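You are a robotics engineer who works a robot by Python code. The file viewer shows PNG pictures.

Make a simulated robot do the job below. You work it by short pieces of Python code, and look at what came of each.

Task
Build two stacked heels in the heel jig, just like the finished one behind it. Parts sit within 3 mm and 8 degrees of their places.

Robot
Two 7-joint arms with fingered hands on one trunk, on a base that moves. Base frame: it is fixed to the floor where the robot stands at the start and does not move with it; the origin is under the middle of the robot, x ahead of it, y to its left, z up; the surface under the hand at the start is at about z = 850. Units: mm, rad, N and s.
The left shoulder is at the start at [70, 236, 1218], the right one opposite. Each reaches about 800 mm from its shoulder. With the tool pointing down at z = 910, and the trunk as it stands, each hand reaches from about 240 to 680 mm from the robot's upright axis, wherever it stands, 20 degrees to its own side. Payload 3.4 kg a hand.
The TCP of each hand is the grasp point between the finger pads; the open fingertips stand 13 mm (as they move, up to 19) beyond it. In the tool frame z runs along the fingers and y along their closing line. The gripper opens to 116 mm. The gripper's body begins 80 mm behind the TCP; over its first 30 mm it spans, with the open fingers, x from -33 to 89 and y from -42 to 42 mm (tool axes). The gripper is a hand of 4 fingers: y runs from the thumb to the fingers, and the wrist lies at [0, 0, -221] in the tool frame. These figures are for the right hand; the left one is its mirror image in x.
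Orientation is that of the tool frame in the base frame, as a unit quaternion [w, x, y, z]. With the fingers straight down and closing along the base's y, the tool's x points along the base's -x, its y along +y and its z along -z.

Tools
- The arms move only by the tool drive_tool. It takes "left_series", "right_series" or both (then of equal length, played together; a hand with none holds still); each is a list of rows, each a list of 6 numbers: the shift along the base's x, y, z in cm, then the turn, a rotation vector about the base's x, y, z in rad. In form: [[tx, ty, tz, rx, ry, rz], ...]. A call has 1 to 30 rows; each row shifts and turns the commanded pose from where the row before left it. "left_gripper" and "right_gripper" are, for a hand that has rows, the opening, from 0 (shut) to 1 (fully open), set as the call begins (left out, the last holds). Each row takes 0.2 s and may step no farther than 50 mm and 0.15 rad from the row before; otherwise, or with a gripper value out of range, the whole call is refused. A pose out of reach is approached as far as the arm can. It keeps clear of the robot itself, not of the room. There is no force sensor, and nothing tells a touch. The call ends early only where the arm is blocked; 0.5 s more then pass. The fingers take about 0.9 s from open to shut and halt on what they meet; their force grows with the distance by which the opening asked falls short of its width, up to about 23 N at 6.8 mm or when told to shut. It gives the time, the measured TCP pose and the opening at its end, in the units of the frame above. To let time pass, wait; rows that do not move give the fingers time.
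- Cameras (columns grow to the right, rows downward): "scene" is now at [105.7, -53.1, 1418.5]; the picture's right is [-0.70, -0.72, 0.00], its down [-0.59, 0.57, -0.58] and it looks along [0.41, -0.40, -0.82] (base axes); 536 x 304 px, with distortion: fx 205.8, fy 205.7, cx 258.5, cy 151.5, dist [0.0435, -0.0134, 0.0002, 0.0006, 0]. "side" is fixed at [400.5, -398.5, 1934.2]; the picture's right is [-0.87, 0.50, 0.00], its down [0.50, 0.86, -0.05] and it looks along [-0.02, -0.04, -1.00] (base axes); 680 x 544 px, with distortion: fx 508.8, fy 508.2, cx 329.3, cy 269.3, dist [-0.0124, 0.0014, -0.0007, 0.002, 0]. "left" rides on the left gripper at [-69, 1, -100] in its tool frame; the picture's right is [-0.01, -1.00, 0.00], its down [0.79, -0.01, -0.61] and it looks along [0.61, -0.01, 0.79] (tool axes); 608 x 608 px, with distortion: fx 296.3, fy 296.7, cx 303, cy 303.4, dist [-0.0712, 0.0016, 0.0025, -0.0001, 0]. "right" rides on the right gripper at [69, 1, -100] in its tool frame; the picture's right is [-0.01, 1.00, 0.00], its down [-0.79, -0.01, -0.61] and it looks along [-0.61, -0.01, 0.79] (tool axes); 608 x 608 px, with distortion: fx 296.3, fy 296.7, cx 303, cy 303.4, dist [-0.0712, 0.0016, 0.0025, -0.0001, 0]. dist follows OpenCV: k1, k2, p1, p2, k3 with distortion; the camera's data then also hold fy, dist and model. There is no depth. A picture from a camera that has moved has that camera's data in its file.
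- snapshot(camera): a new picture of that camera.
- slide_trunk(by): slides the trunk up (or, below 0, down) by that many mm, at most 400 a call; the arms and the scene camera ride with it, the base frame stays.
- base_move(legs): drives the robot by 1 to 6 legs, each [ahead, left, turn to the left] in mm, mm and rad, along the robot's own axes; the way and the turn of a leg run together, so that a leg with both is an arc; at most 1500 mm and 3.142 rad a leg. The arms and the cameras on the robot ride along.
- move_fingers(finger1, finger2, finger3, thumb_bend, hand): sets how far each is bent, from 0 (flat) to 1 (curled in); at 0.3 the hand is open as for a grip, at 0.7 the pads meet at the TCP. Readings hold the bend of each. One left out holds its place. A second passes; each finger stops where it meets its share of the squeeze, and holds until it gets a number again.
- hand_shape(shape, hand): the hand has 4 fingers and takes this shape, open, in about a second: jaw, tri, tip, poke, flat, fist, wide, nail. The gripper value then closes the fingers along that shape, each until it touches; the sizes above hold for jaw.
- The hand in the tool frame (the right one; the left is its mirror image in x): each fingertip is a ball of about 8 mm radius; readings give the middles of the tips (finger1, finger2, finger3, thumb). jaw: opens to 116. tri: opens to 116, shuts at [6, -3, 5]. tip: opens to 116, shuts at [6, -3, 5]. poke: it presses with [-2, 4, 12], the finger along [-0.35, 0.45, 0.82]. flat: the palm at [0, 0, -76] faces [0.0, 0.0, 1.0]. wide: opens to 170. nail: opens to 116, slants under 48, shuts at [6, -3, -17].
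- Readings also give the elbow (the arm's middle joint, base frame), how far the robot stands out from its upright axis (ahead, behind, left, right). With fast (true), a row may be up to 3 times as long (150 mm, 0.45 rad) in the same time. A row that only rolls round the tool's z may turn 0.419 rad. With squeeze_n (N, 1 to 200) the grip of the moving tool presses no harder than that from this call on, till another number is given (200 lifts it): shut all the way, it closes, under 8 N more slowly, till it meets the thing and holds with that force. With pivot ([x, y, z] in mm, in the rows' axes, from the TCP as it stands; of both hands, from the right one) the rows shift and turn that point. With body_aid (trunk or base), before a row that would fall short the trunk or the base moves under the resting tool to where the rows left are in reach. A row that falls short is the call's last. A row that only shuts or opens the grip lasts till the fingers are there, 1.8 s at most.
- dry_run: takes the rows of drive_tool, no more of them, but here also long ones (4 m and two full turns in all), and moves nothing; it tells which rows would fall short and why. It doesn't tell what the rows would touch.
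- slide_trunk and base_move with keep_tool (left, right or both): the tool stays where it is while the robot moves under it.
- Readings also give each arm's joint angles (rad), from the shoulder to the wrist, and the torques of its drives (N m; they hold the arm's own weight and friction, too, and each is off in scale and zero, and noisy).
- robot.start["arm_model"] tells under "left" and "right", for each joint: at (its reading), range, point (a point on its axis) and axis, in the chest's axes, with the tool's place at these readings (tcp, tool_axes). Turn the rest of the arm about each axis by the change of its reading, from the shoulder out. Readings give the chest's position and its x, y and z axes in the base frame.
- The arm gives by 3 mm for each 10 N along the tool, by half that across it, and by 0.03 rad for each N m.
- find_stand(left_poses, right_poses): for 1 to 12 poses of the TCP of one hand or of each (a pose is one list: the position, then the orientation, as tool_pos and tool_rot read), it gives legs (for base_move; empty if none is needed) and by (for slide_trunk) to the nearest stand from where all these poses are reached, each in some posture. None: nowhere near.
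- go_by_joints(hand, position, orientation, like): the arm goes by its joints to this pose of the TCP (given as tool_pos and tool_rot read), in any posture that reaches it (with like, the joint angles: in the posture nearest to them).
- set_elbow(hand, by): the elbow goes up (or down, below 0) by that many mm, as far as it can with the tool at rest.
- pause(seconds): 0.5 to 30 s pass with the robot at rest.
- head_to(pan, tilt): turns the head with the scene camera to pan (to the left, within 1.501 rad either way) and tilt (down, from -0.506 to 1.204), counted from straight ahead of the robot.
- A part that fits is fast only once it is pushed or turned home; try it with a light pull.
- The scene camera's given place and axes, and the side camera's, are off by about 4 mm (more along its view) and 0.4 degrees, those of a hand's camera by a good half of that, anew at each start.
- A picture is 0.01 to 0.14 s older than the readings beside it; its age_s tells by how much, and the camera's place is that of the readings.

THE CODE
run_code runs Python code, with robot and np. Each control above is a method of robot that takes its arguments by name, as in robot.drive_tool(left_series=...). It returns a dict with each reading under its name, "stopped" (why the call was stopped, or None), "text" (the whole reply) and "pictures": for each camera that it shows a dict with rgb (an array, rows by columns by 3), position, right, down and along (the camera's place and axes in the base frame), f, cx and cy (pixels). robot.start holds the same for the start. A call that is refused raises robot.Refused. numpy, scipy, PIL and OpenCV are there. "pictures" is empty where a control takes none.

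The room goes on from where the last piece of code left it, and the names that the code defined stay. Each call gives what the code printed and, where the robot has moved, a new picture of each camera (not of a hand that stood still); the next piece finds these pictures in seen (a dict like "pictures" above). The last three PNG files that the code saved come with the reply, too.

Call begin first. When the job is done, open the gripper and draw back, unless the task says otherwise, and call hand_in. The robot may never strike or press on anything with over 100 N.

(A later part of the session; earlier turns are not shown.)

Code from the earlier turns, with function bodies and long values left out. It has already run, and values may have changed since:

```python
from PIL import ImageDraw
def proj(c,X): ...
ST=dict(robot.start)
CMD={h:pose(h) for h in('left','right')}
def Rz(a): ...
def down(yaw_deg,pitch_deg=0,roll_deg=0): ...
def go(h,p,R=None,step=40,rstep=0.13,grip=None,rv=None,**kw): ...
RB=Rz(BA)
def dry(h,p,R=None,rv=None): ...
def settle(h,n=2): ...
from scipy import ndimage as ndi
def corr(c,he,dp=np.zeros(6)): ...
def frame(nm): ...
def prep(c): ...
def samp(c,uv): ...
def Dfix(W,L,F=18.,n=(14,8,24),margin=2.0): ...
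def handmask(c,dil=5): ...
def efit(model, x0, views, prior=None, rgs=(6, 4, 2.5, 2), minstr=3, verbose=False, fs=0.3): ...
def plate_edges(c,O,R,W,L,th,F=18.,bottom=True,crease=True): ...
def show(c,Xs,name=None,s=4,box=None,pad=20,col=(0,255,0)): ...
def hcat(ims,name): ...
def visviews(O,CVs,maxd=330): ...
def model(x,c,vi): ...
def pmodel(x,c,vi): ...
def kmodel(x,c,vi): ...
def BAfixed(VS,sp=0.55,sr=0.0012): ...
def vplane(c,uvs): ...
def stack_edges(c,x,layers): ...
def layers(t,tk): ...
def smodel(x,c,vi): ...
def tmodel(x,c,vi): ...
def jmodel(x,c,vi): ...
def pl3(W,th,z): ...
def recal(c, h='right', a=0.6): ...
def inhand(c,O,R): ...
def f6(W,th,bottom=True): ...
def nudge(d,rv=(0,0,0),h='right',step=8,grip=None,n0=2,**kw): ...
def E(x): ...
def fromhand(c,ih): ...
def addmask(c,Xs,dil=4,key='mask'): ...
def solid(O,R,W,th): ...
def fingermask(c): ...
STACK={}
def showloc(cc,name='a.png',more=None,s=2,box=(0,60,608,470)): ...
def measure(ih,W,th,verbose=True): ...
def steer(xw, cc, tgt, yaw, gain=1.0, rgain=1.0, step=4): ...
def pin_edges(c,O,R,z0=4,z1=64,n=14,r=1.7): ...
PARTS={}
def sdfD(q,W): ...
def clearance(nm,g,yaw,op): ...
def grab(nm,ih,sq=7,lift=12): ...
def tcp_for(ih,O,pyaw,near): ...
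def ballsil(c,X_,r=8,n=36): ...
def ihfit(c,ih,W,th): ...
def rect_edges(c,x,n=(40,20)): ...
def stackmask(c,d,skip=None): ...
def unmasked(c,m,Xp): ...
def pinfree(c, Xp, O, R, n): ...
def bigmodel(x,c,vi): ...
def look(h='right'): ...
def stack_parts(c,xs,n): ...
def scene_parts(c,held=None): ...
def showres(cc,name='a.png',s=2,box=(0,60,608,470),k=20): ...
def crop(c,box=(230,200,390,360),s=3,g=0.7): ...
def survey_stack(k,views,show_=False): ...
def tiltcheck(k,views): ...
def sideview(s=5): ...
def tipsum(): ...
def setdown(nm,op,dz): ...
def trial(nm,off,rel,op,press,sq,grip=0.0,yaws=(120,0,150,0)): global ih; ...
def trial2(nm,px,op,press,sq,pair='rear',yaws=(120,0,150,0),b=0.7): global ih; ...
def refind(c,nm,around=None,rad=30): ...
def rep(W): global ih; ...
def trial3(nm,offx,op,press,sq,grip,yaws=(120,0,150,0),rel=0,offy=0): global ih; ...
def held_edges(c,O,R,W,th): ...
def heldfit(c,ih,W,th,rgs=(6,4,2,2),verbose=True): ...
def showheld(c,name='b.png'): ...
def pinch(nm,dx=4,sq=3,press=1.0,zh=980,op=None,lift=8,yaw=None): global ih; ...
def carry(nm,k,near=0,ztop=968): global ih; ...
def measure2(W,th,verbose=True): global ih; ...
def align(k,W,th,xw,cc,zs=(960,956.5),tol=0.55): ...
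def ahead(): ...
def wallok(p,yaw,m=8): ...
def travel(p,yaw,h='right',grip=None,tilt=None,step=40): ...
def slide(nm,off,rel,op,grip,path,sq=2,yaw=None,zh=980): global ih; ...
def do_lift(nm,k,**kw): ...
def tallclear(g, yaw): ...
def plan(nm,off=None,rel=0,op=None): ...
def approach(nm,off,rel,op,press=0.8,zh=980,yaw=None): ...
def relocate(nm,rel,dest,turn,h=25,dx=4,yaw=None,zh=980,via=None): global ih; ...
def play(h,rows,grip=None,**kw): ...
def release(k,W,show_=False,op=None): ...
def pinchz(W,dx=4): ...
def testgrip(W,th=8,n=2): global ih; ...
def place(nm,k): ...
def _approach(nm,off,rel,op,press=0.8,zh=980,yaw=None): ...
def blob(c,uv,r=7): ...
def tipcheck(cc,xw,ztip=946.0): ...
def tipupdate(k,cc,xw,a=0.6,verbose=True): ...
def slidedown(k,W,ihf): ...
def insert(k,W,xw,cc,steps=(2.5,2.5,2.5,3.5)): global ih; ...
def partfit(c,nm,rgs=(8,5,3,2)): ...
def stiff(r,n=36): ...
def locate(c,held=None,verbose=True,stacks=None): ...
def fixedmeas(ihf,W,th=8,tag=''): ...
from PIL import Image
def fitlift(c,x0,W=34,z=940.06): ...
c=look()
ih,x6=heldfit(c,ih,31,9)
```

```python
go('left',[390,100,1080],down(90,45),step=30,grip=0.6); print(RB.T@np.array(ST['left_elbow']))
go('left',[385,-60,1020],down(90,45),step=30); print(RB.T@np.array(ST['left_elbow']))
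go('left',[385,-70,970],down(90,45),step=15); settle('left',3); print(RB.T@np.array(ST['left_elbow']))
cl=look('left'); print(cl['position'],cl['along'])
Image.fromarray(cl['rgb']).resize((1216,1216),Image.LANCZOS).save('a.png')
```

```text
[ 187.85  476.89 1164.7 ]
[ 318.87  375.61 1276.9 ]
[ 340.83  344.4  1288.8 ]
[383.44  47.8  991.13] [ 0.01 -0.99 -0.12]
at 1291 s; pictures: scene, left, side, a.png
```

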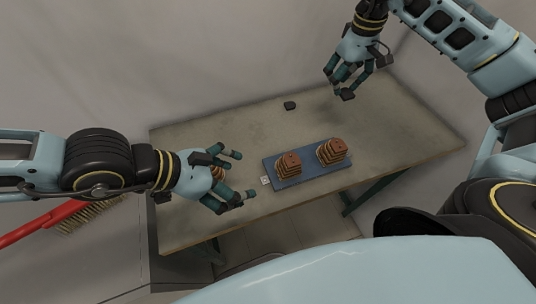

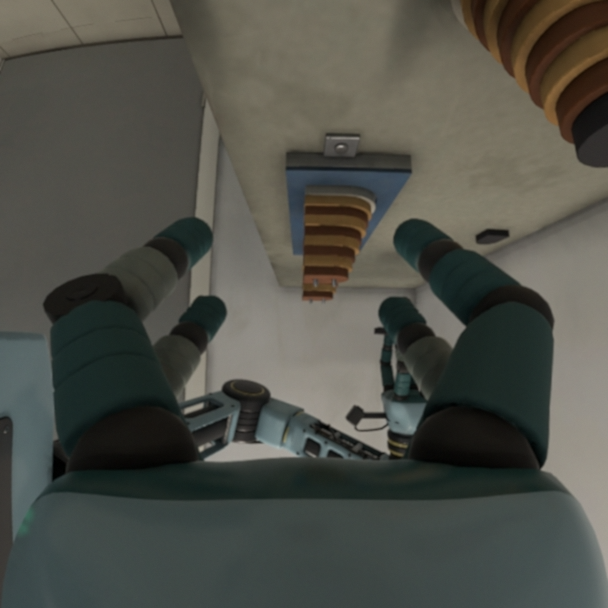

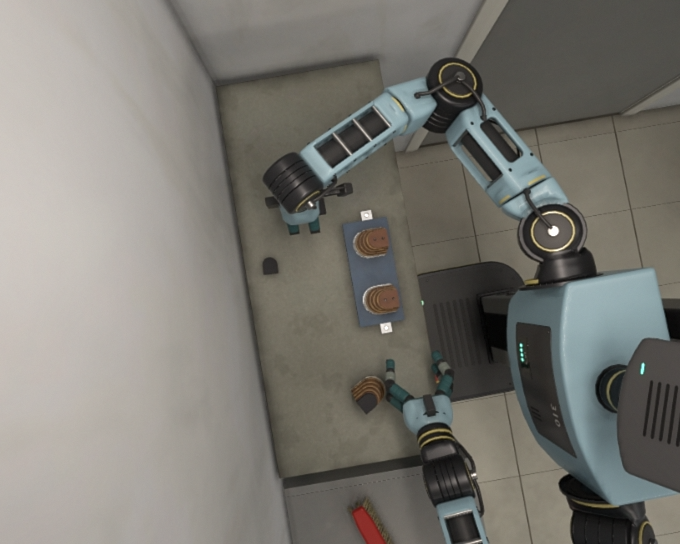

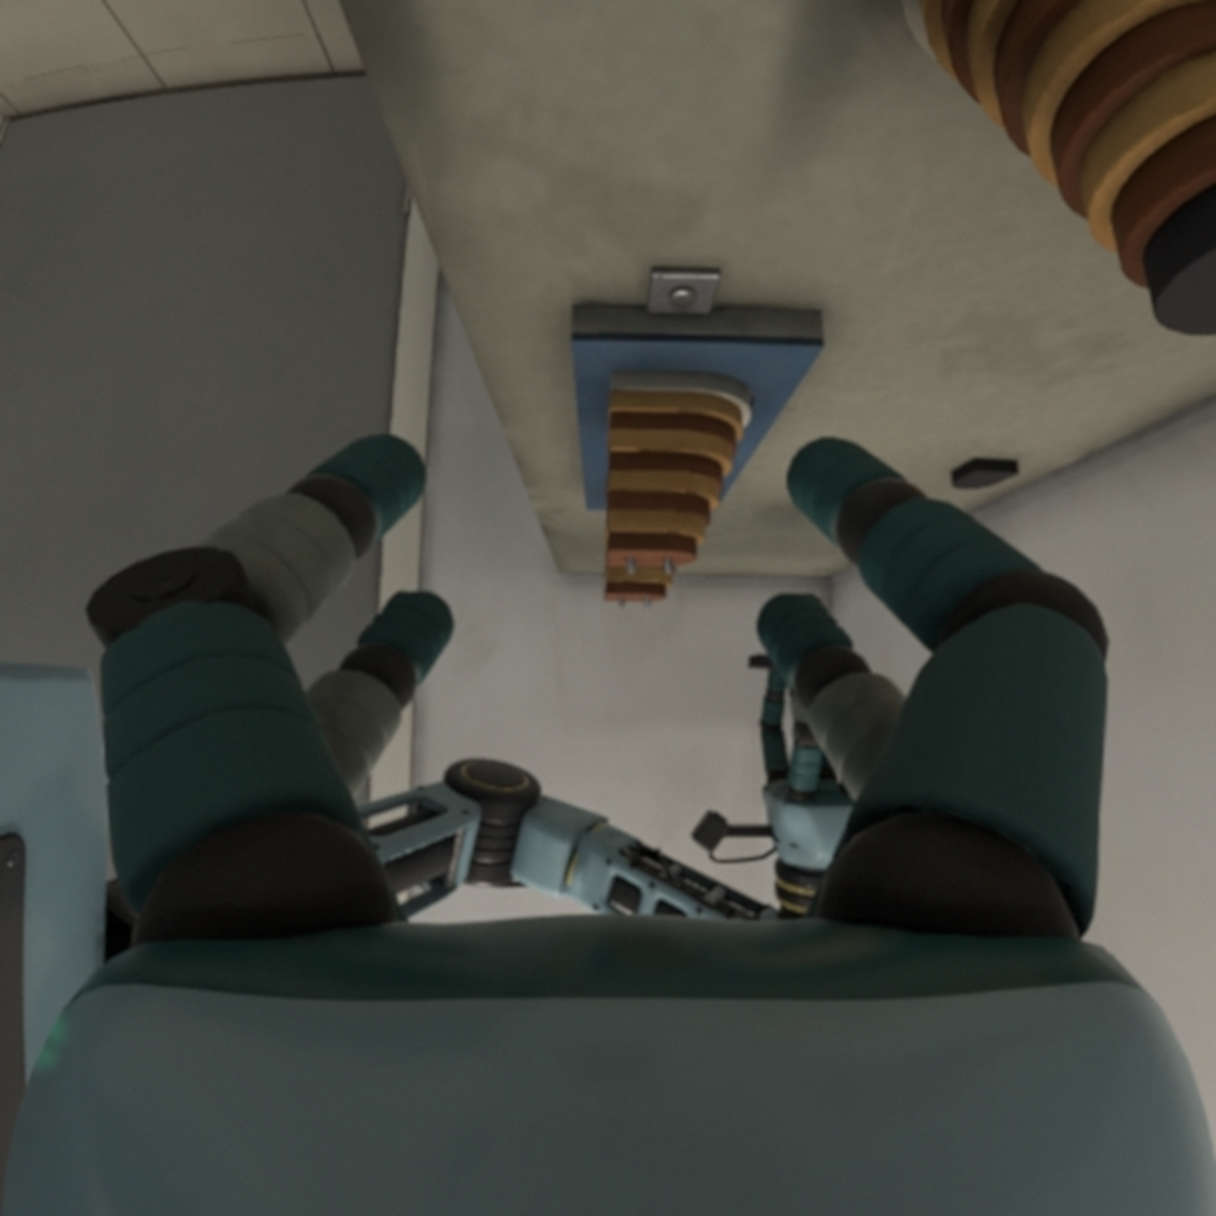

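```python
IHF=(ih[0].copy(),ih[1].copy())
go('left',[386,-88,962],down(90,45),step=10); settle('left',2)
cl0=look('left')
xs=STACK['L'][0]
p,y,tl=tcp_for(IHF,[xs[0],xs[1],968],xs[3],0)
travel([p[0]+60,p[1],985],y,step=25,tilt=tl); settle('right'); c=look(); ih,x6=heldfit(c,IHF,31,9); IHF=(ih[0].copy(),ih[1].copy())
p,y,tl=tcp_for(IHF,[xs[0],xs[1],968],xs[3],0)
travel([p[0],p[1],985],y,step=20,tilt=tl); travel(p,y,step=6,tilt=tl); settle('right',3)
xw,cc=fixedmeas(IHF,31,9); heldfit(cc['ov'][0],IHF,31,9)
cl=look('left'); print(cl['position'])
def lcrop(cl,k,s=8,r=45,z=948):
    uv=proj(cl,np.r_[STACK[k][0][:2],z]).astype(int); return crop(cl,(uv[0]-r,uv[1]-r,uv[0]+r,uv[1]+r),s,0.6).rotate(180)
hcat([lcrop(cl0,'L'),lcrop(cl,'L')],'a.png'); showres(cc,'b.png')
```

```text
in hand [-26.22   0.93  -4.42] [ 0.58 -3.62 -0.71] world [ 463.49 -203.72  983.  ] [-0.93 -0.8   0.31] n 56 med 0.10 inl 1.00
 [ 404.02 -203.58  968.89] [-0.9  0.  -0. ] outline off by 0.40 px (75%: 2.08) w 24.4 loc 43 [ 0.5 -0.2  0. ]
in hand [-24.99   0.12  -2.77] [2.39 8.08 3.99] world [ 404.84 -204.23  970.43] [ 1.07 11.73  4.85] n 53 med 0.21 inl 0.81
[384.8   29.88 984.11]
at 1299 s; pictures: scene, right, left, side, a.png, b.png
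```

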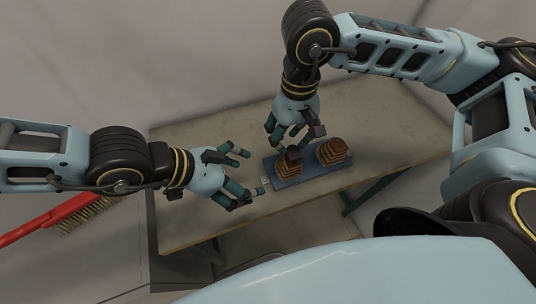

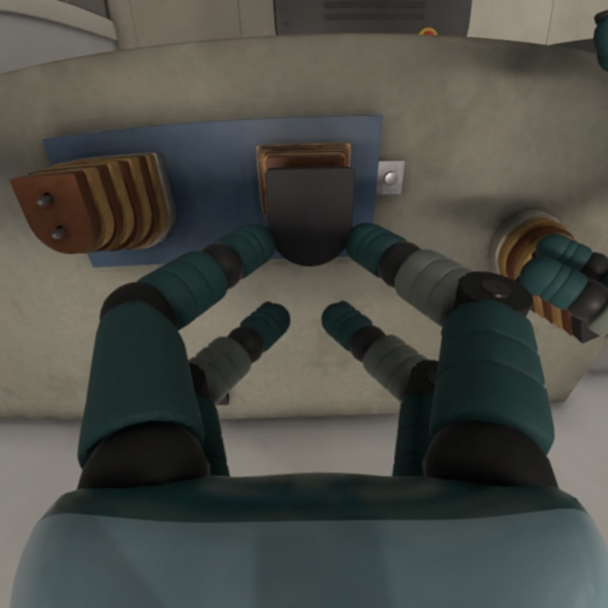

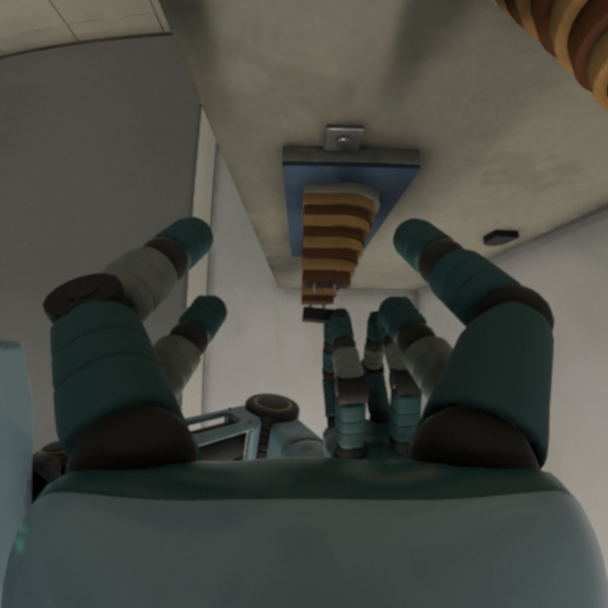

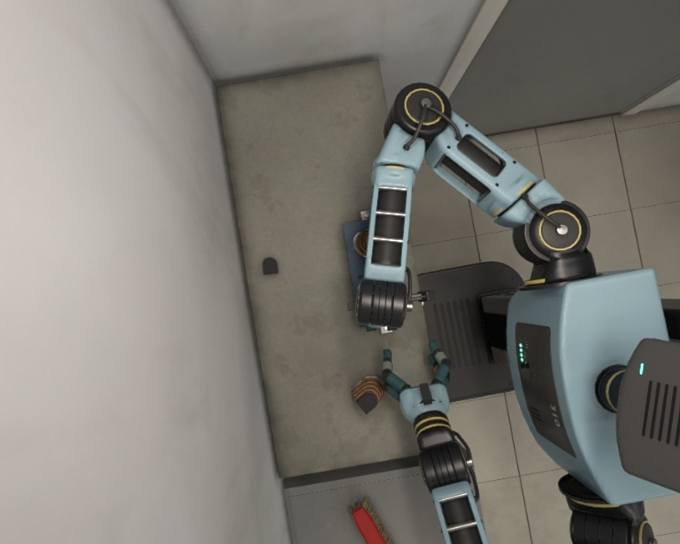

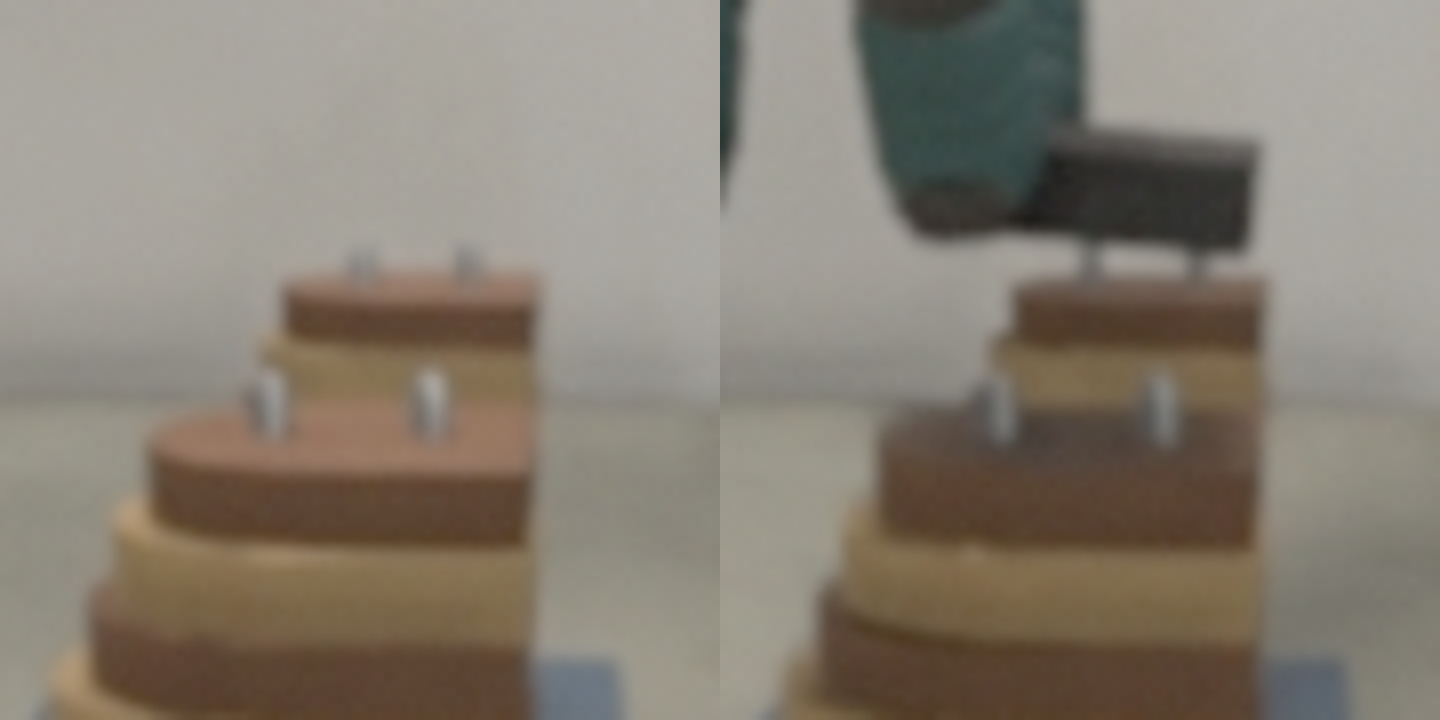

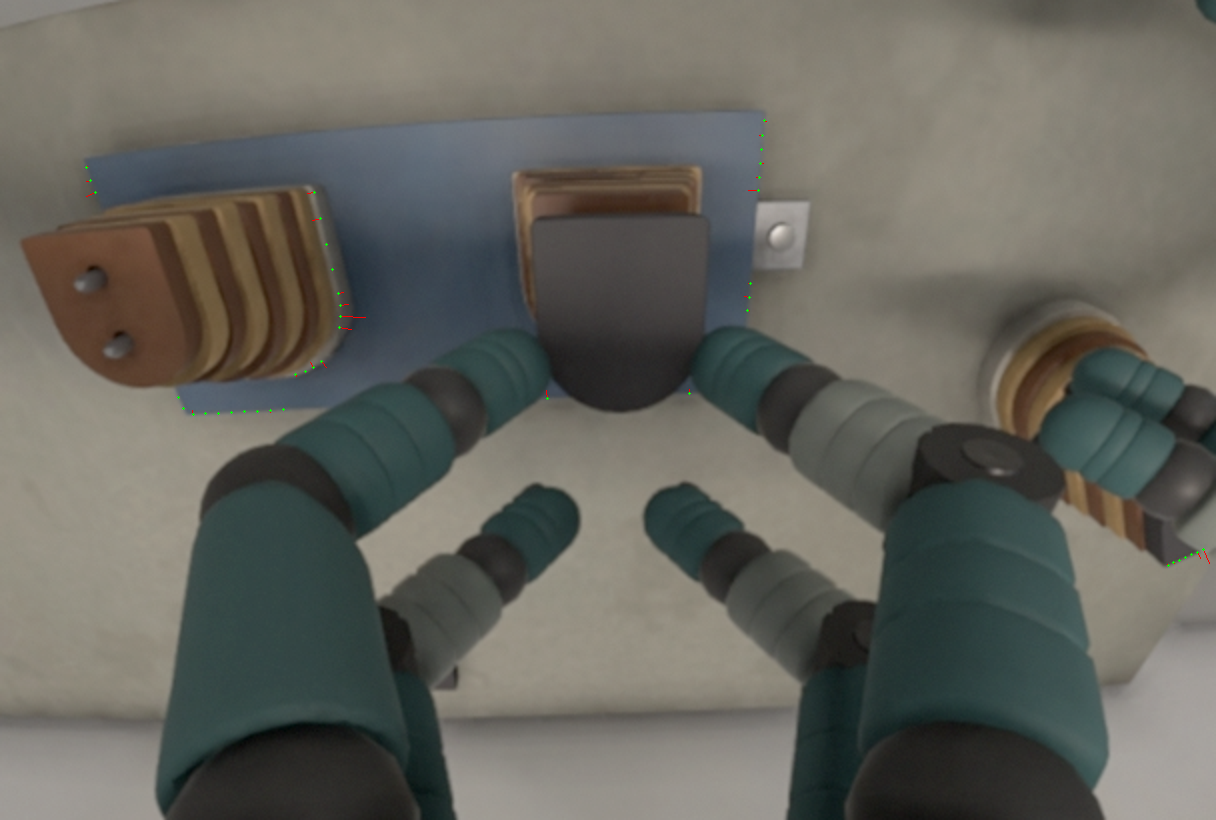

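```python
def overlay(c,Xs,k,s=10,r=40,z=948):
    uv0=proj(c,np.r_[STACK[k][0][:2],z]).astype(int); x0,y0=uv0-r
    I=crop(c,(x0,y0,x0+2*r,y0+2*r),s,0.6); d=ImageDraw.Draw(I)
    for u,v in proj(c,Xs):
        a,b=(u-x0+.5)*s-.5,(v-y0+.5)*s-.5; d.ellipse([a-1.5,b-1.5,a+1.5,b+1.5],fill=(0,255,0))
    return I.rotate(180)
def outline(x,W,th):
    P_,_=Dfix(W,W+5,margin=0); X=x[:3]+P_@E(x).T; return np.r_[X,X-th*E(x)[:,2]]
def pinpts(k):
    xs=STACK[k][0]; return np.array([np.r_[xs[:2],z]+Rz(xs[3])@[s,0,0] for s in(-8,8) for z in(940,942,944,946)])
LIFT={'L':np.array([402.7,-204.8,940.06,np.radians(-2.1),0,0]),'R':np.array([402.35,-324.7,940.06,np.radians(-1.9),0,0])}
Xs=np.r_[outline(LIFT['L'],34,8),pinpts('L'),pinpts('R'),outline(LIFT['R'],34,8)]
hcat([overlay(cl0,Xs,'L'),overlay(cl,np.r_[Xs,outline(xw,31,9)],'L')],'a.png')
```

```text
at 1299 s; pictures: a.png
```

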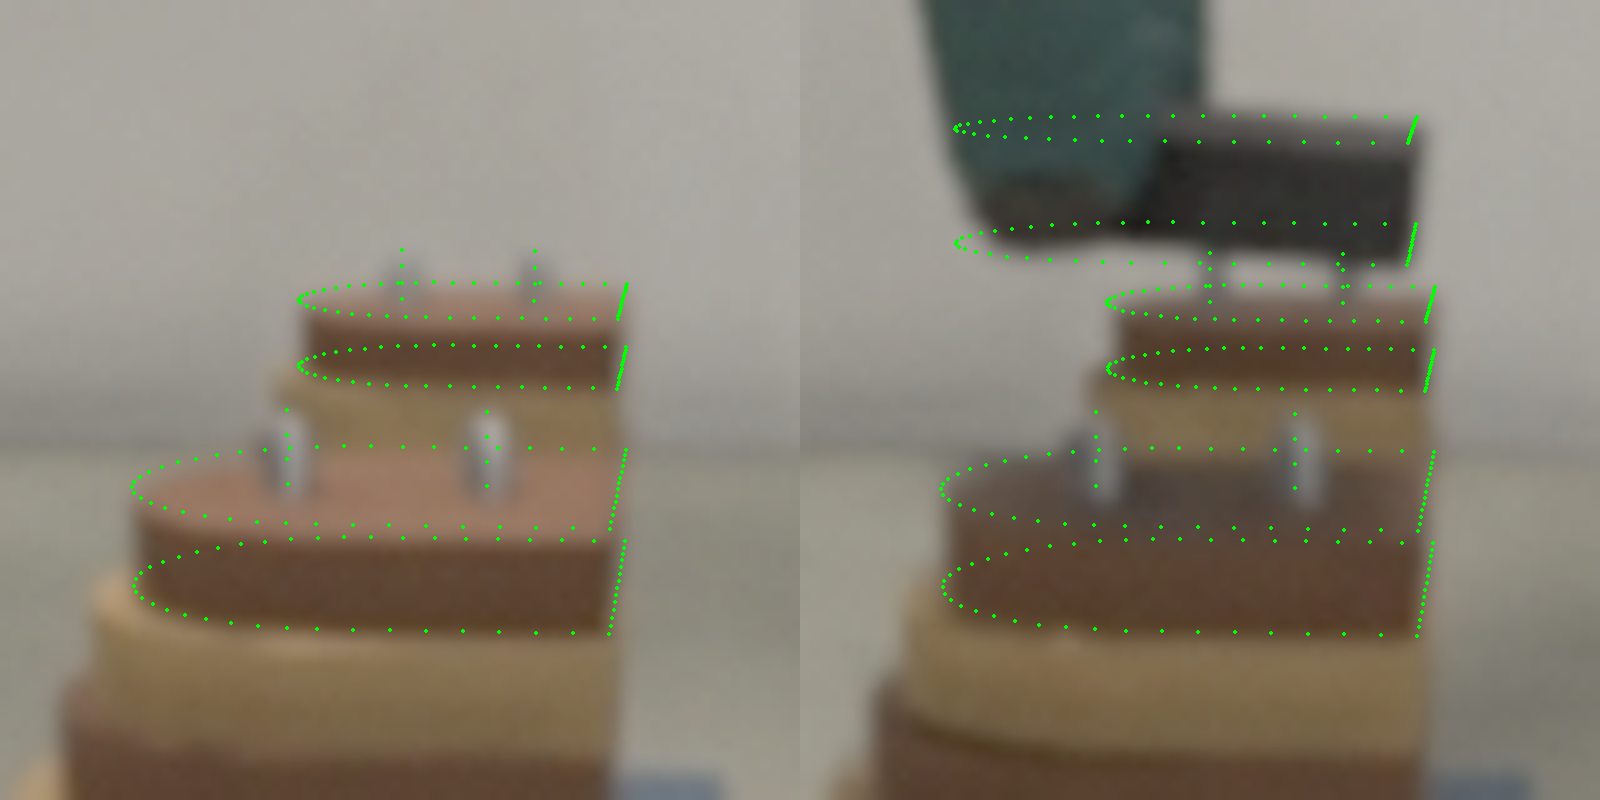

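```python
def lin(c,g=2.2):
    d={k:v for k,v in c.items() if k!='f32'}; m=120.; d['rgb']=m*(c['rgb']/m)**g; return d
def locL(cl,k,verbose=True):
    cl=dict(cl); cl.pop('mask',None); L=LIFT[k]
    P_,N_=Dfix(34,39,n=(14,12,40)); R=E(L); X=L[:3]+P_@R.T; N=N_@R.T; T=np.cross([0,0,1],N)
    d=cl['position']-X; d/=np.linalg.norm(d,axis=1,keepdims=True); fac=(d*N).sum(1)
    A=[X[fac>0.5]-[0,0,8]]; TT=[T[fac>0.5]]
    # upright silhouettes of the top lift
    uv=proj(cl,outline(L,34,0)); O=outline(L,34,0)
    for i in(uv[:,0].argmin(),uv[:,0].argmax()):
        zs=np.linspace(1.5,6,8); A.append(O[i]-zs[:,None]*[0,0,1]); TT.append(np.tile([0,0,1.],(8,1)))
    A=np.concatenate(A); TT=np.concatenate(TT)
    def m(x,c_,vi): return corr(cl,np.zeros(6),np.r_[x[0],0,x[1],0,0,0]),A,TT,np.ones(len(A),bool)
    x,info=efit(m,[0,0],[cl],rgs=(2.5,1.5),minstr=1.5)
    if verbose: print('locL',x,'n',info['n'],'%.2f'%info['inl'])
    return m(x,None,0)[0]
def side_edges(c,x,W=31,th=9,xmax=-3.5):
    R=E(x); P_,N_=Dfix(W,W+5,n=(14,16,24)); X=x[:3]+P_@R.T; N=N_@R.T; T=np.cross(R[:,2],N)
    d=c['position']-X; d/=np.linalg.norm(d,axis=1,keepdims=True); fac=(d*N).sum(1); up=(d@R[:,2])>0
    s=(P_[:,0]<xmax)&(abs(fac)>0.5)&(P_[:,0]>-16.5)
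    top=s&((fac<0)==up); bot=s&((fac>0)==up)
    A=[X[top],X[bot]-th*R[:,2]]; TT=[T[top],T[bot]]
    C=x[:3]+np.array([[-18,W/2,0],[-18,-W/2,0]])@R.T; cen=proj(c,x[:3])[0]; i=abs(proj(c,C)[:,0]-cen).argmax()
    zs=np.linspace(2,7,8); A.append(C[i]-zs[:,None]*R[:,2]); TT.append(np.tile(R[:,2],(8,1)))
    return np.concatenate(A),np.concatenate(TT)
def joint(cr,clc,x0,wr=1,verbose=True,g=None):
    if g: cr=lin(cr,g); clc=lin(clc,g)
    A0,T0=side_edges(clc,x0); A0=(A0-x0[:3])@E(x0); T0=T0@E(x0)
    def m(x,c_,vi):
        if vi==0:
            Xp,T,ok=held_edges(c_,x[:3],E(x),31,9); return c_,Xp,T,ok
        return c_,x[:3]+A0@E(x).T,T0@E(x).T,np.ones(len(A0),bool)
    x,info=efit(m,x0,[cr,clc],rgs=(2.5,1.5,1.2),prior=lambda x:np.r_[(x[:3]-x0[:3])/2,(x[3:]-x0[3:])/0.05]*0.1)
    rs=[]
    for vi,c_ in enumerate((cr,clc)):
        p,n,ok,w=info['M'][vi]; r=((proj(c_,m(x,c_,vi)[1])-p)*n).sum(1)[ok]; rs.append('n %d med %.2f'%(len(r),np.median(abs(r))))
    if verbose: print('joint',x[:3],np.degrees(x[3:]).round(1),rs)
    return x
for g in(1,1.6,2.2):
    _=heldfit(lin(c,g),IHF,31,9)
clc=locL(cl,'L'); clc0=locL(cl0,'L')
x0=xw+np.r_[0,0,1,0,np.radians(-4),0]
for g in(None,2.2): xj=joint(cc,clc,x0,g=g); print(inhand(cc,xj[:3],E(xj)))
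hcat([overlay(clc0,Xs,'L'),overlay(clc,np.r_[Xs,outline(xj,31,9)],'L')],'a.png')
show(cc,outline(xj,31,9),'b.png',s=7,pad=20)
```

```text
in hand [-26.22   0.93  -4.42] [ 0.58 -3.65 -0.68] world [ 463.49 -203.72  983.  ] [-0.92 -0.82  0.34] n 56 med 0.10 inl 1.00
in hand [-26.44   0.93  -4.06] [ 0.57 -4.49 -0.79] world [ 463.29 -203.73  983.38] [-0.95 -1.67  0.23] n 56 med 0.08 inl 1.00
in hand [-26.64   0.92  -3.74] [ 0.53 -5.26 -0.82] world [ 463.1  -203.74  983.7 ] [-1.   -2.43  0.2 ] n 56 med 0.06 inl 1.00
locL [0.13 0.59] n 39 0.85
locL [-0.01  0.4 ] n 39 1.00
joint [ 403.92 -204.29  970.26] [-1.5 -4.5  0.6] ['n 53 med 0.59', 'n 30 med 0.10']
(array([-26.38,   0.23,  -3.05]), array([ 0.08, -8.14, -0.07]))
joint [ 404.14 -203.72  970.23] [-1.1 -4.2 -0.6] ['n 54 med 0.54', 'n 30 med 0.07']
(array([-26.18,   0.81,  -3.07]), array([ 0.39, -7.83, -1.3 ]))
at 1299 s; pictures: a.png, b.png
```

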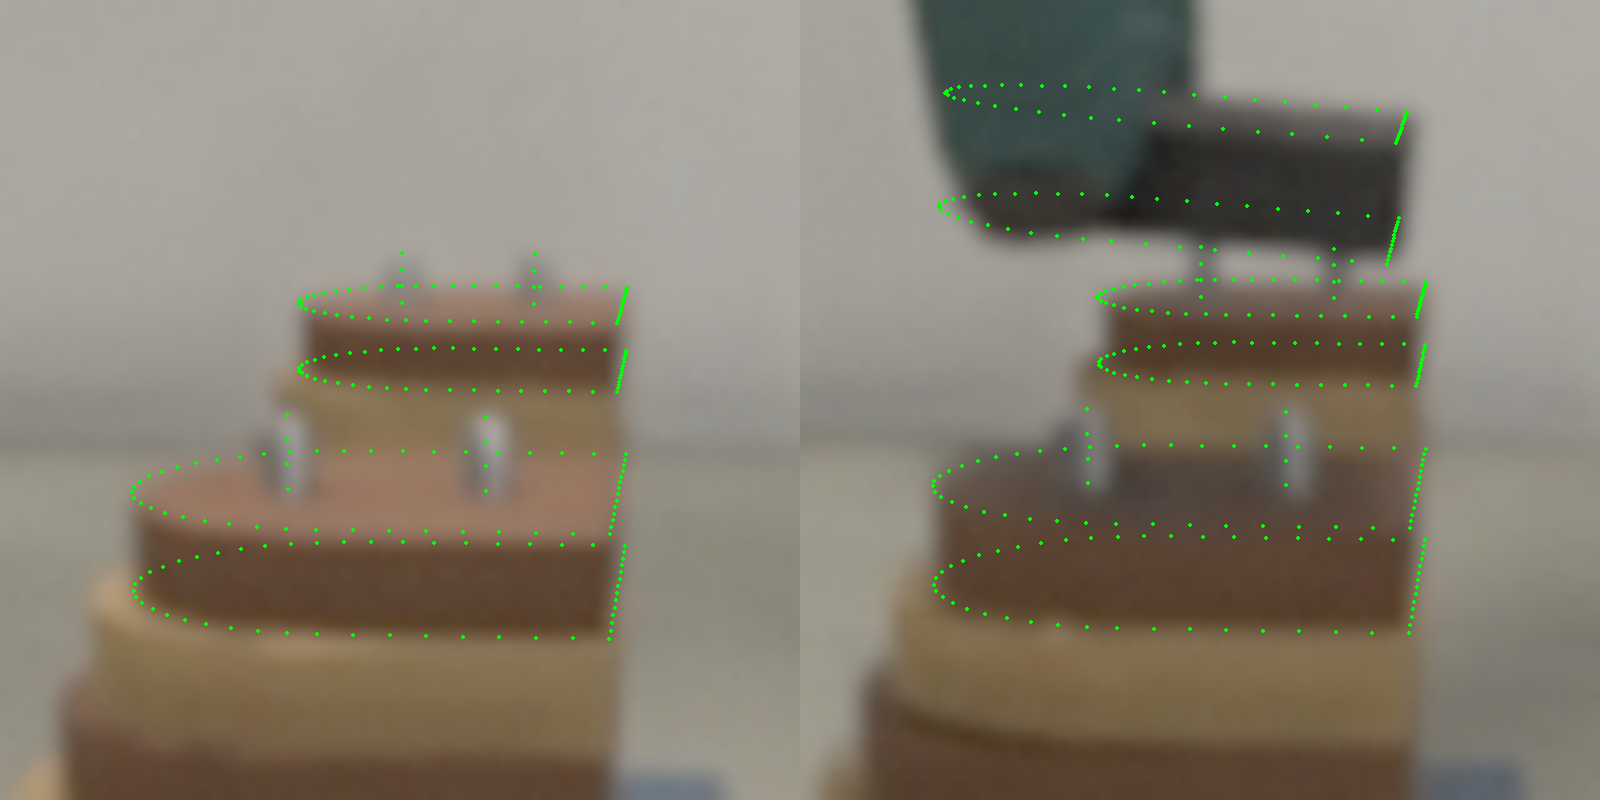

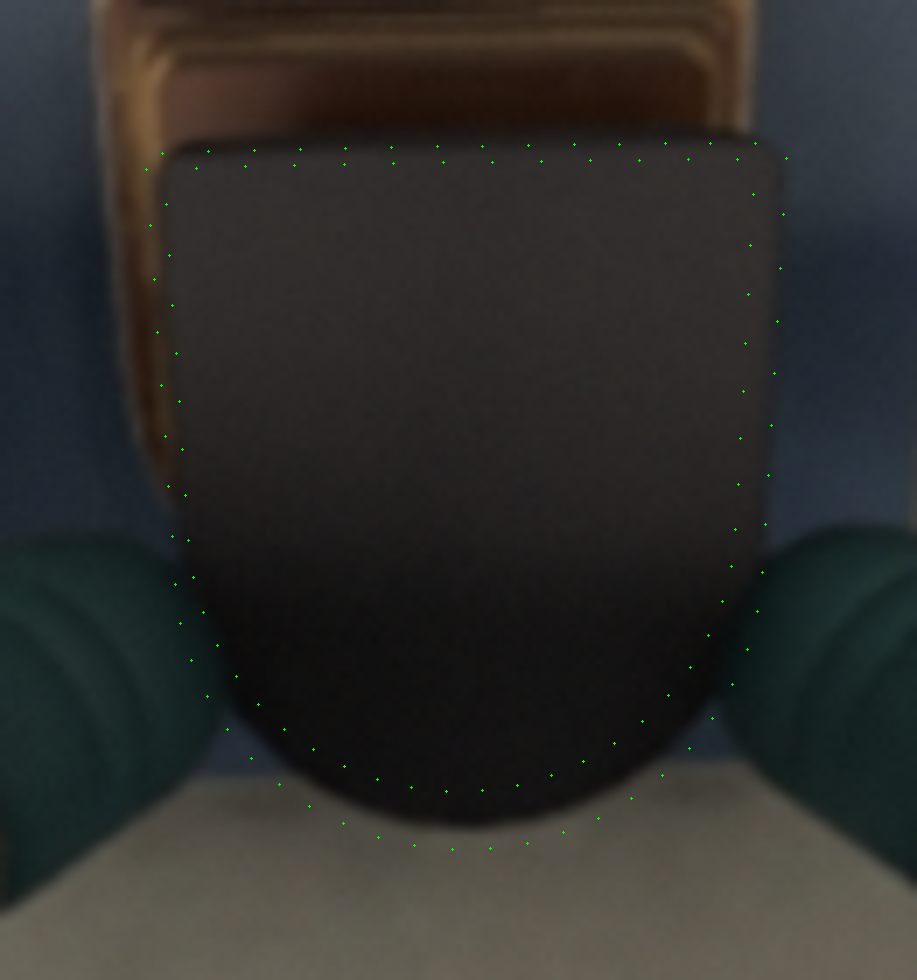

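```python
def sidefit(clc,x0,verbose=True,xmax=-3.5,rgs=(3,2,1.5)):
    A0,T0=side_edges(clc,x0,xmax=xmax); A0=(A0-x0[:3])@E(x0); T0=T0@E(x0); cg=lin(clc)
    def full(y): x=x0.copy(); x[[0,2,4]]=y; return x
    def m(y,c_,vi): x=full(y); return c_,x[:3]+A0@E(x).T,T0@E(x).T,np.ones(len(A0),bool)
    y,info=efit(m,x0[[0,2,4]],[cg],rgs=rgs,minstr=2); return full(y),info
def meas2(k,tag=''):
    c=look(); x0=fromhand(c,IHF); cc=locate(c,(x0[:3],E(x0),31,9),verbose=False); xr=fromhand(cc,IHF)
    cl=look('left'); clc=locL(cl,k,False); xl,info=sidefit(clc,xr)
    hole=lambda x:x[:3]-9*E(x)[:,2]
    print(tag,'t',ST['t'],'R:',hole(xr),np.degrees(xr[3:]).round(1),'| side: u %.2f zb %.2f pitch %.1f (n %d med %.2f)'%(hole(xl)[0],hole(xl)[2],np.degrees(xl[4]),info['n'],info['med']),'| loc',cc['dbg'][2]['n'],(cc['position']-c['position']).round(1),'w',ST['right_gripper_width'])
    return xl,xr,cc,clc
IHF=(np.array([-26.5,0.9,-3.1]),np.array([0.5,-7.9,-0.8]))
ST_K='L'; xs=STACK['L'][0]
xl,xr,cc,clc=meas2('L')
steer(xl,cc,[xs[0],xs[1],961],xs[3],gain=0.8,rgain=0.95,step=3); xl,xr,cc,clc=meas2('L')
steer(xl,cc,[xs[0],xs[1],957.5],xs[3],gain=0.6,rgain=0.8,step=3); xl,xr,cc,clc=meas2('L')
def both(k,xl,xr,cc,clc):
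    a=overlay(clc,np.r_[outline(LIFT[k],34,8),pinpts(k),outline(xl,31,9)],k)
    b=show(cc,np.r_[outline(xr,31,9),outline(LIFT[k],34,0)],s=6,pad=14); hcat([a,b],'a.png')
both('L',xl,xr,cc,clc)
```

```text
t 1298.9 R: [ 404.5  -203.58  961.24] [-1.  -4.2 -0.1] | side: u 403.56 zb 961.26 pitch -4.5 (n 30 med 0.15) | loc 43 [ 0.5 -0.1  0. ] w 24.4
 t 1300.2 R: [ 403.97 -204.38  952.06] [-0.9 -0.3  0. ] | side: u 403.30 zb 951.90 pitch -0.1 (n 30 med 0.12) | loc 83 [-0.5 -0.  -0.8] w 24.4
 t 1301.1 R: [ 403.59 -204.94  947.91] [-0.9  0.3 -0.1] | side: u 402.36 zb 947.82 pitch -0.5 (n 29 med 0.21) | loc 84 [-1.   0.4  0.1] w 24.4
at 1301 s; pictures: scene, right, side, a.png
```

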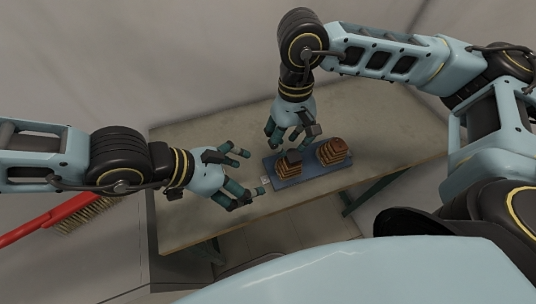

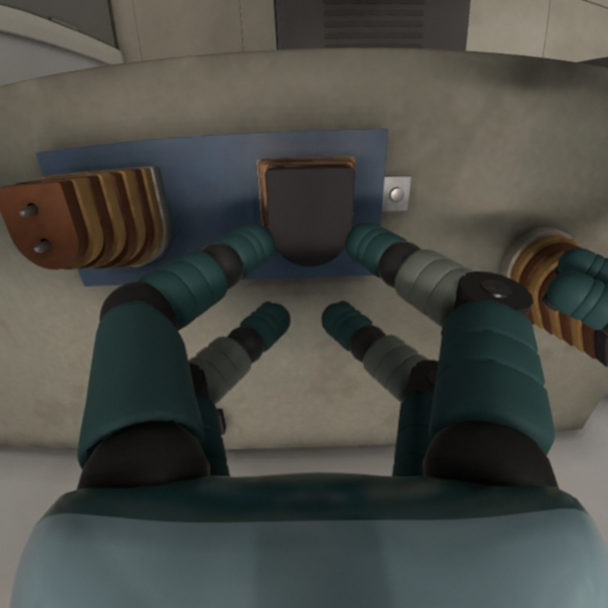

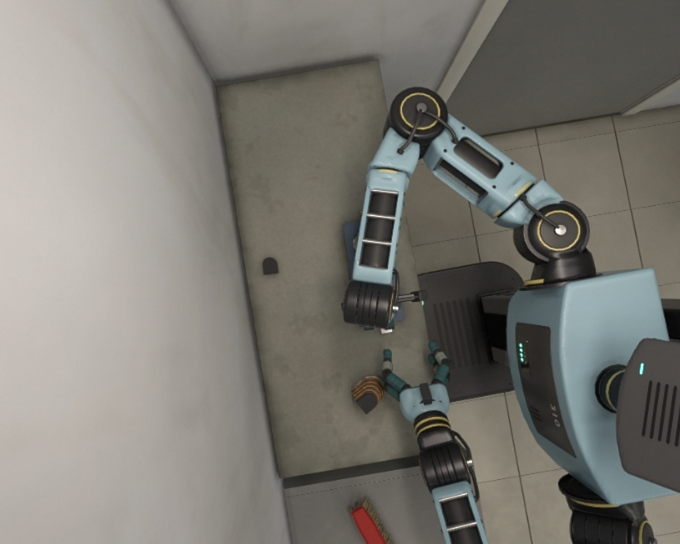

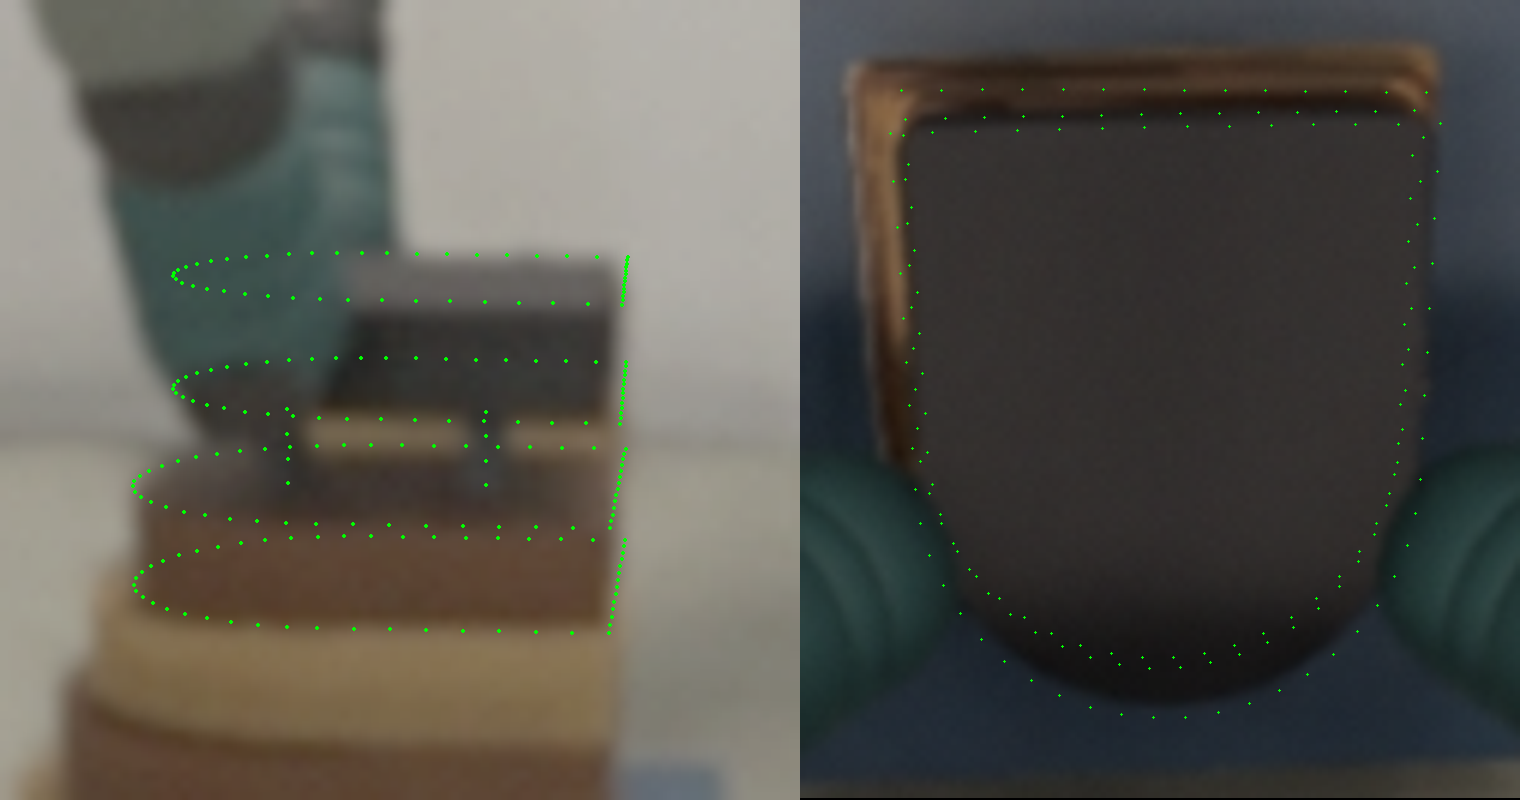

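```python
ims=[]
def step_(k,d,rv=(0,0,0)):
    nudge(d,rv,step=1.5,n0=3); r=meas2(k); ims.append(lcrop(r[3],k,s=6,r=32)); return r
xl,xr,cc,clc=step_('L',[0,0.45,-1.2])
xl,xr,cc,clc=step_('L',[0.3*(403.6-(xr[0])),0.5*(xs[1]-xr[1]),-1.5])
xl,xr,cc,clc=step_('L',[0,0.5*(xs[1]-xr[1]),-1.5])
hcat(ims,'b.png'); both('L',xl,xr,cc,clc)
```

```text
t 1302.0 R: [ 403.73 -205.12  947.5 ] [-0.9  0.3 -0.1] | side: u 402.29 zb 947.08 pitch 0.0 (n 29 med 0.13) | loc 83 [-1.   0.3  0.2] w 24.4
 t 1303.1 R: [ 403.34 -203.82  945.79] [-1.   0.3 -0.1] | side: u 402.32 zb 945.87 pitch -1.2 (n 21 med 0.08) | loc 85 [-0.4 -0.4  0.4] w 24.4
 t 1304.2 R: [ 403.45 -204.27  944.84] [-1.   0.3 -0.1] | side: u 402.44 zb 945.79 pitch -1.7 (n 21 med 0.05) | loc 85 [ 0.3 -0.3  0.5] w 24.4
at 1304 s; pictures: scene, right, side, b.png, a.png
```

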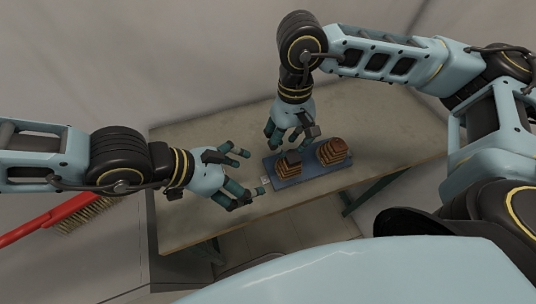

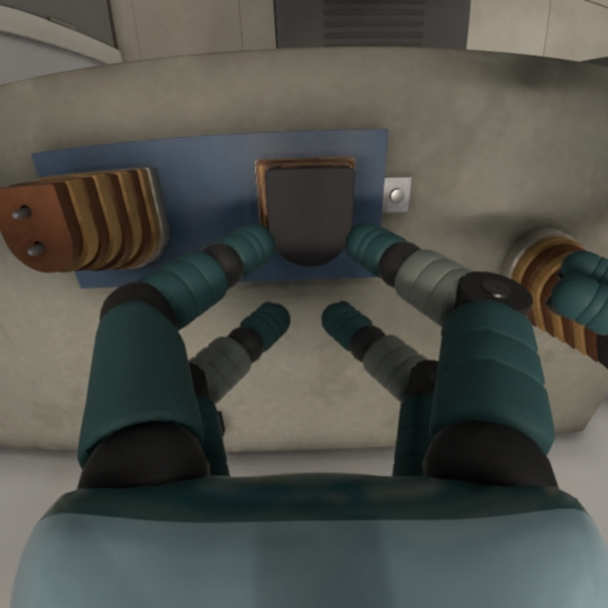

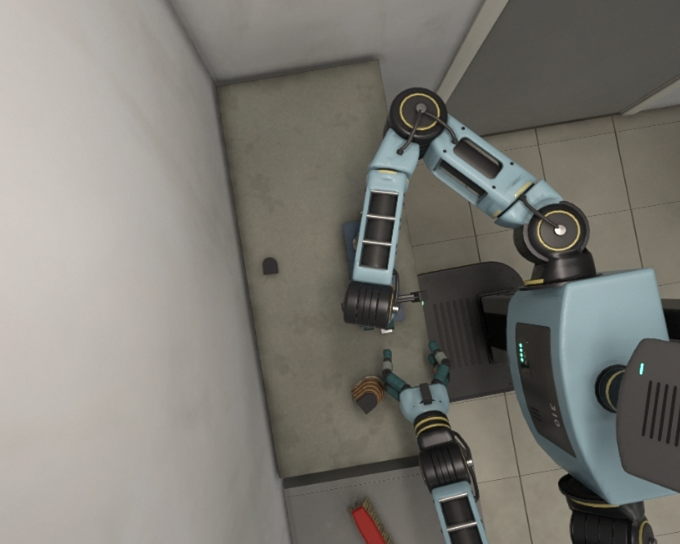

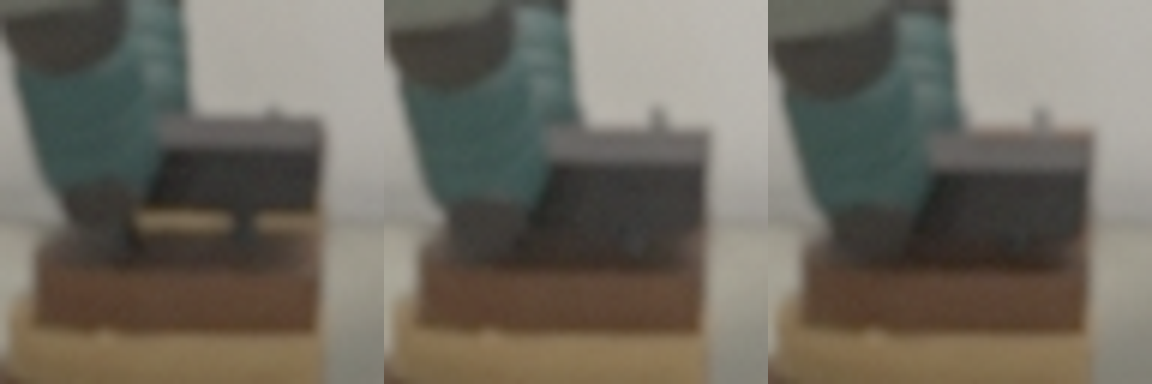

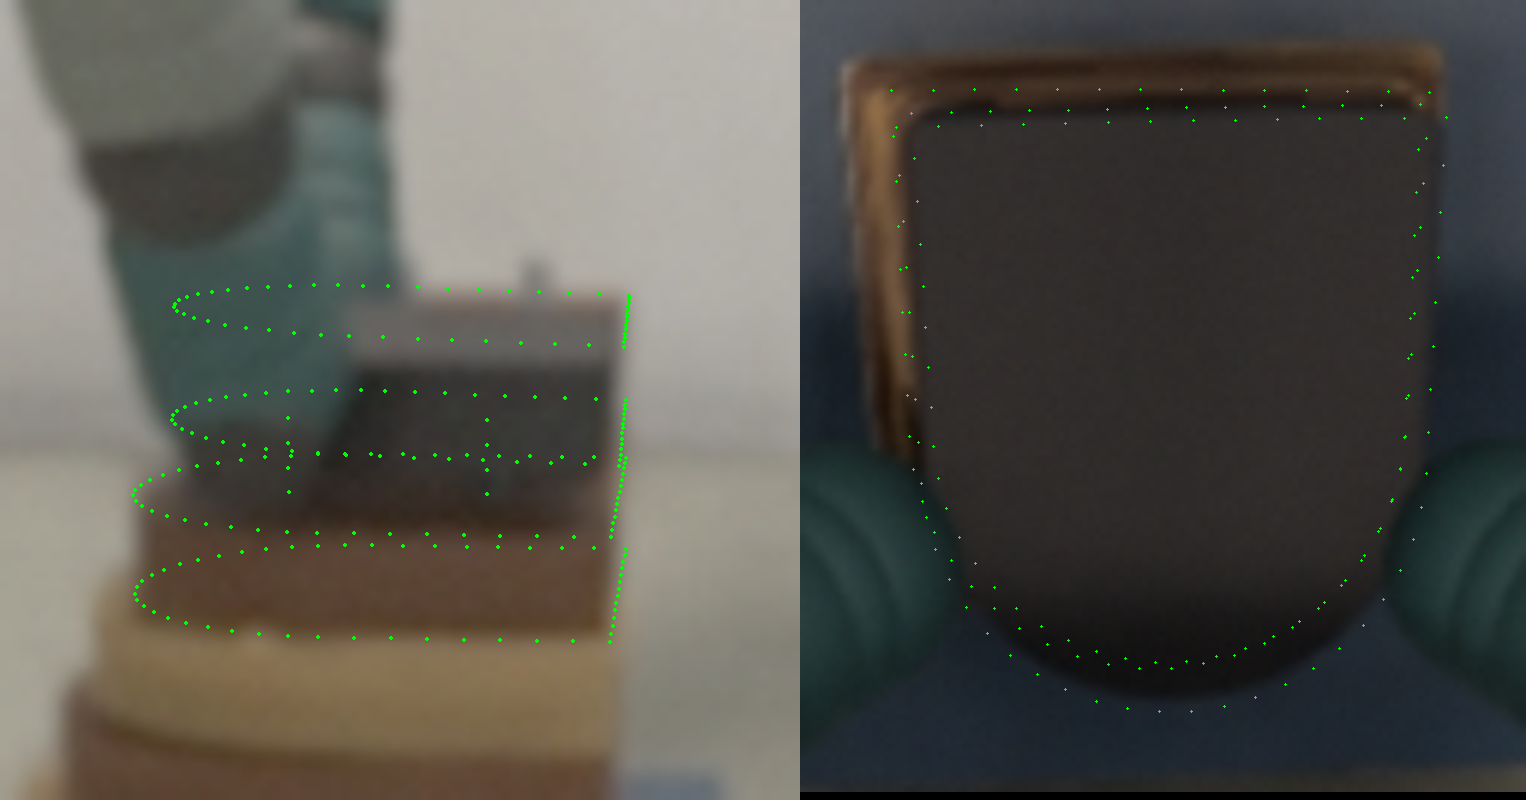

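```python
def crease(clc,x0,xs_=(-15,-12,-9,-6,-4),rg=3.5):
    R=Rz(x0[3]); X=np.array([x0[:3]+R@[a,15.5,0] for a in xs_]); T=np.tile(R[:,0],(len(X),1))
    uv=proj(clc,X); s=np.arange(-rg,rg+.01,0.1); out=[]
    for q,Xq in zip(uv,X):
        v=sum(samp(clc,q+np.c_[k+0*s,s]).mean(1) for k in(-1,0,1))/3; g=np.gradient(ndi.gaussian_filter1d(v,4,mode='nearest'))
        w=np.maximum(g-0.6*g.max(),0)*(abs(s-s[g.argmax()])<1.5); o=(w*s).sum()/w.sum()
        out.append(Xq[2]+o/(proj(clc,Xq+[0,0,1])[1]-q[1]))
    out=np.array(out); a,b=np.polyfit(xs_,out,1); return out,b,np.degrees(np.arctan(-a))
print(crease(clc,xr))
ims=[]
for d in(1.5,1.5):
    xl,xr,cc,clc=step_('L',[0,0.3*(xs[1]-xr[1]),-d]); print(crease(clc,xr))
hcat(ims,'b.png'); both('L',xr,xr,cc,clc)
```

```text
(array([952.97, 952.84, 952.84, 952.9 , 952.87]), np.float64(952.8367104603951), np.float64(0.3016531032988969))
 t 1305.3 R: [ 403.95 -203.61  942.76] [-0.9  0.2 -0.1] | side: u 403.16 zb 946.97 pitch -12.8 (n 19 med 0.18) | loc 87 [-0.2 -0.4  0.4] w 24.4
(array([951.06, 950.97, 950.96, 950.97, 950.94]), np.float64(950.8995548343121), np.float64(0.49161269563232896))
 t 1306.4 R: [ 404.16 -203.91  941.81] [-0.9  0.3 -0.1] | side: u 403.12 zb 946.92 pitch -13.1 (n 19 med 0.18) | loc 86 [-0.6 -0.7  0.3] w 24.4
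(array([949.75, 949.72, 949.68, 949.91, 949.79]), np.float64(949.8640994121027), np.float64(-0.5900655700884418))
at 1306 s; pictures: scene, right, side, b.png, a.png
```

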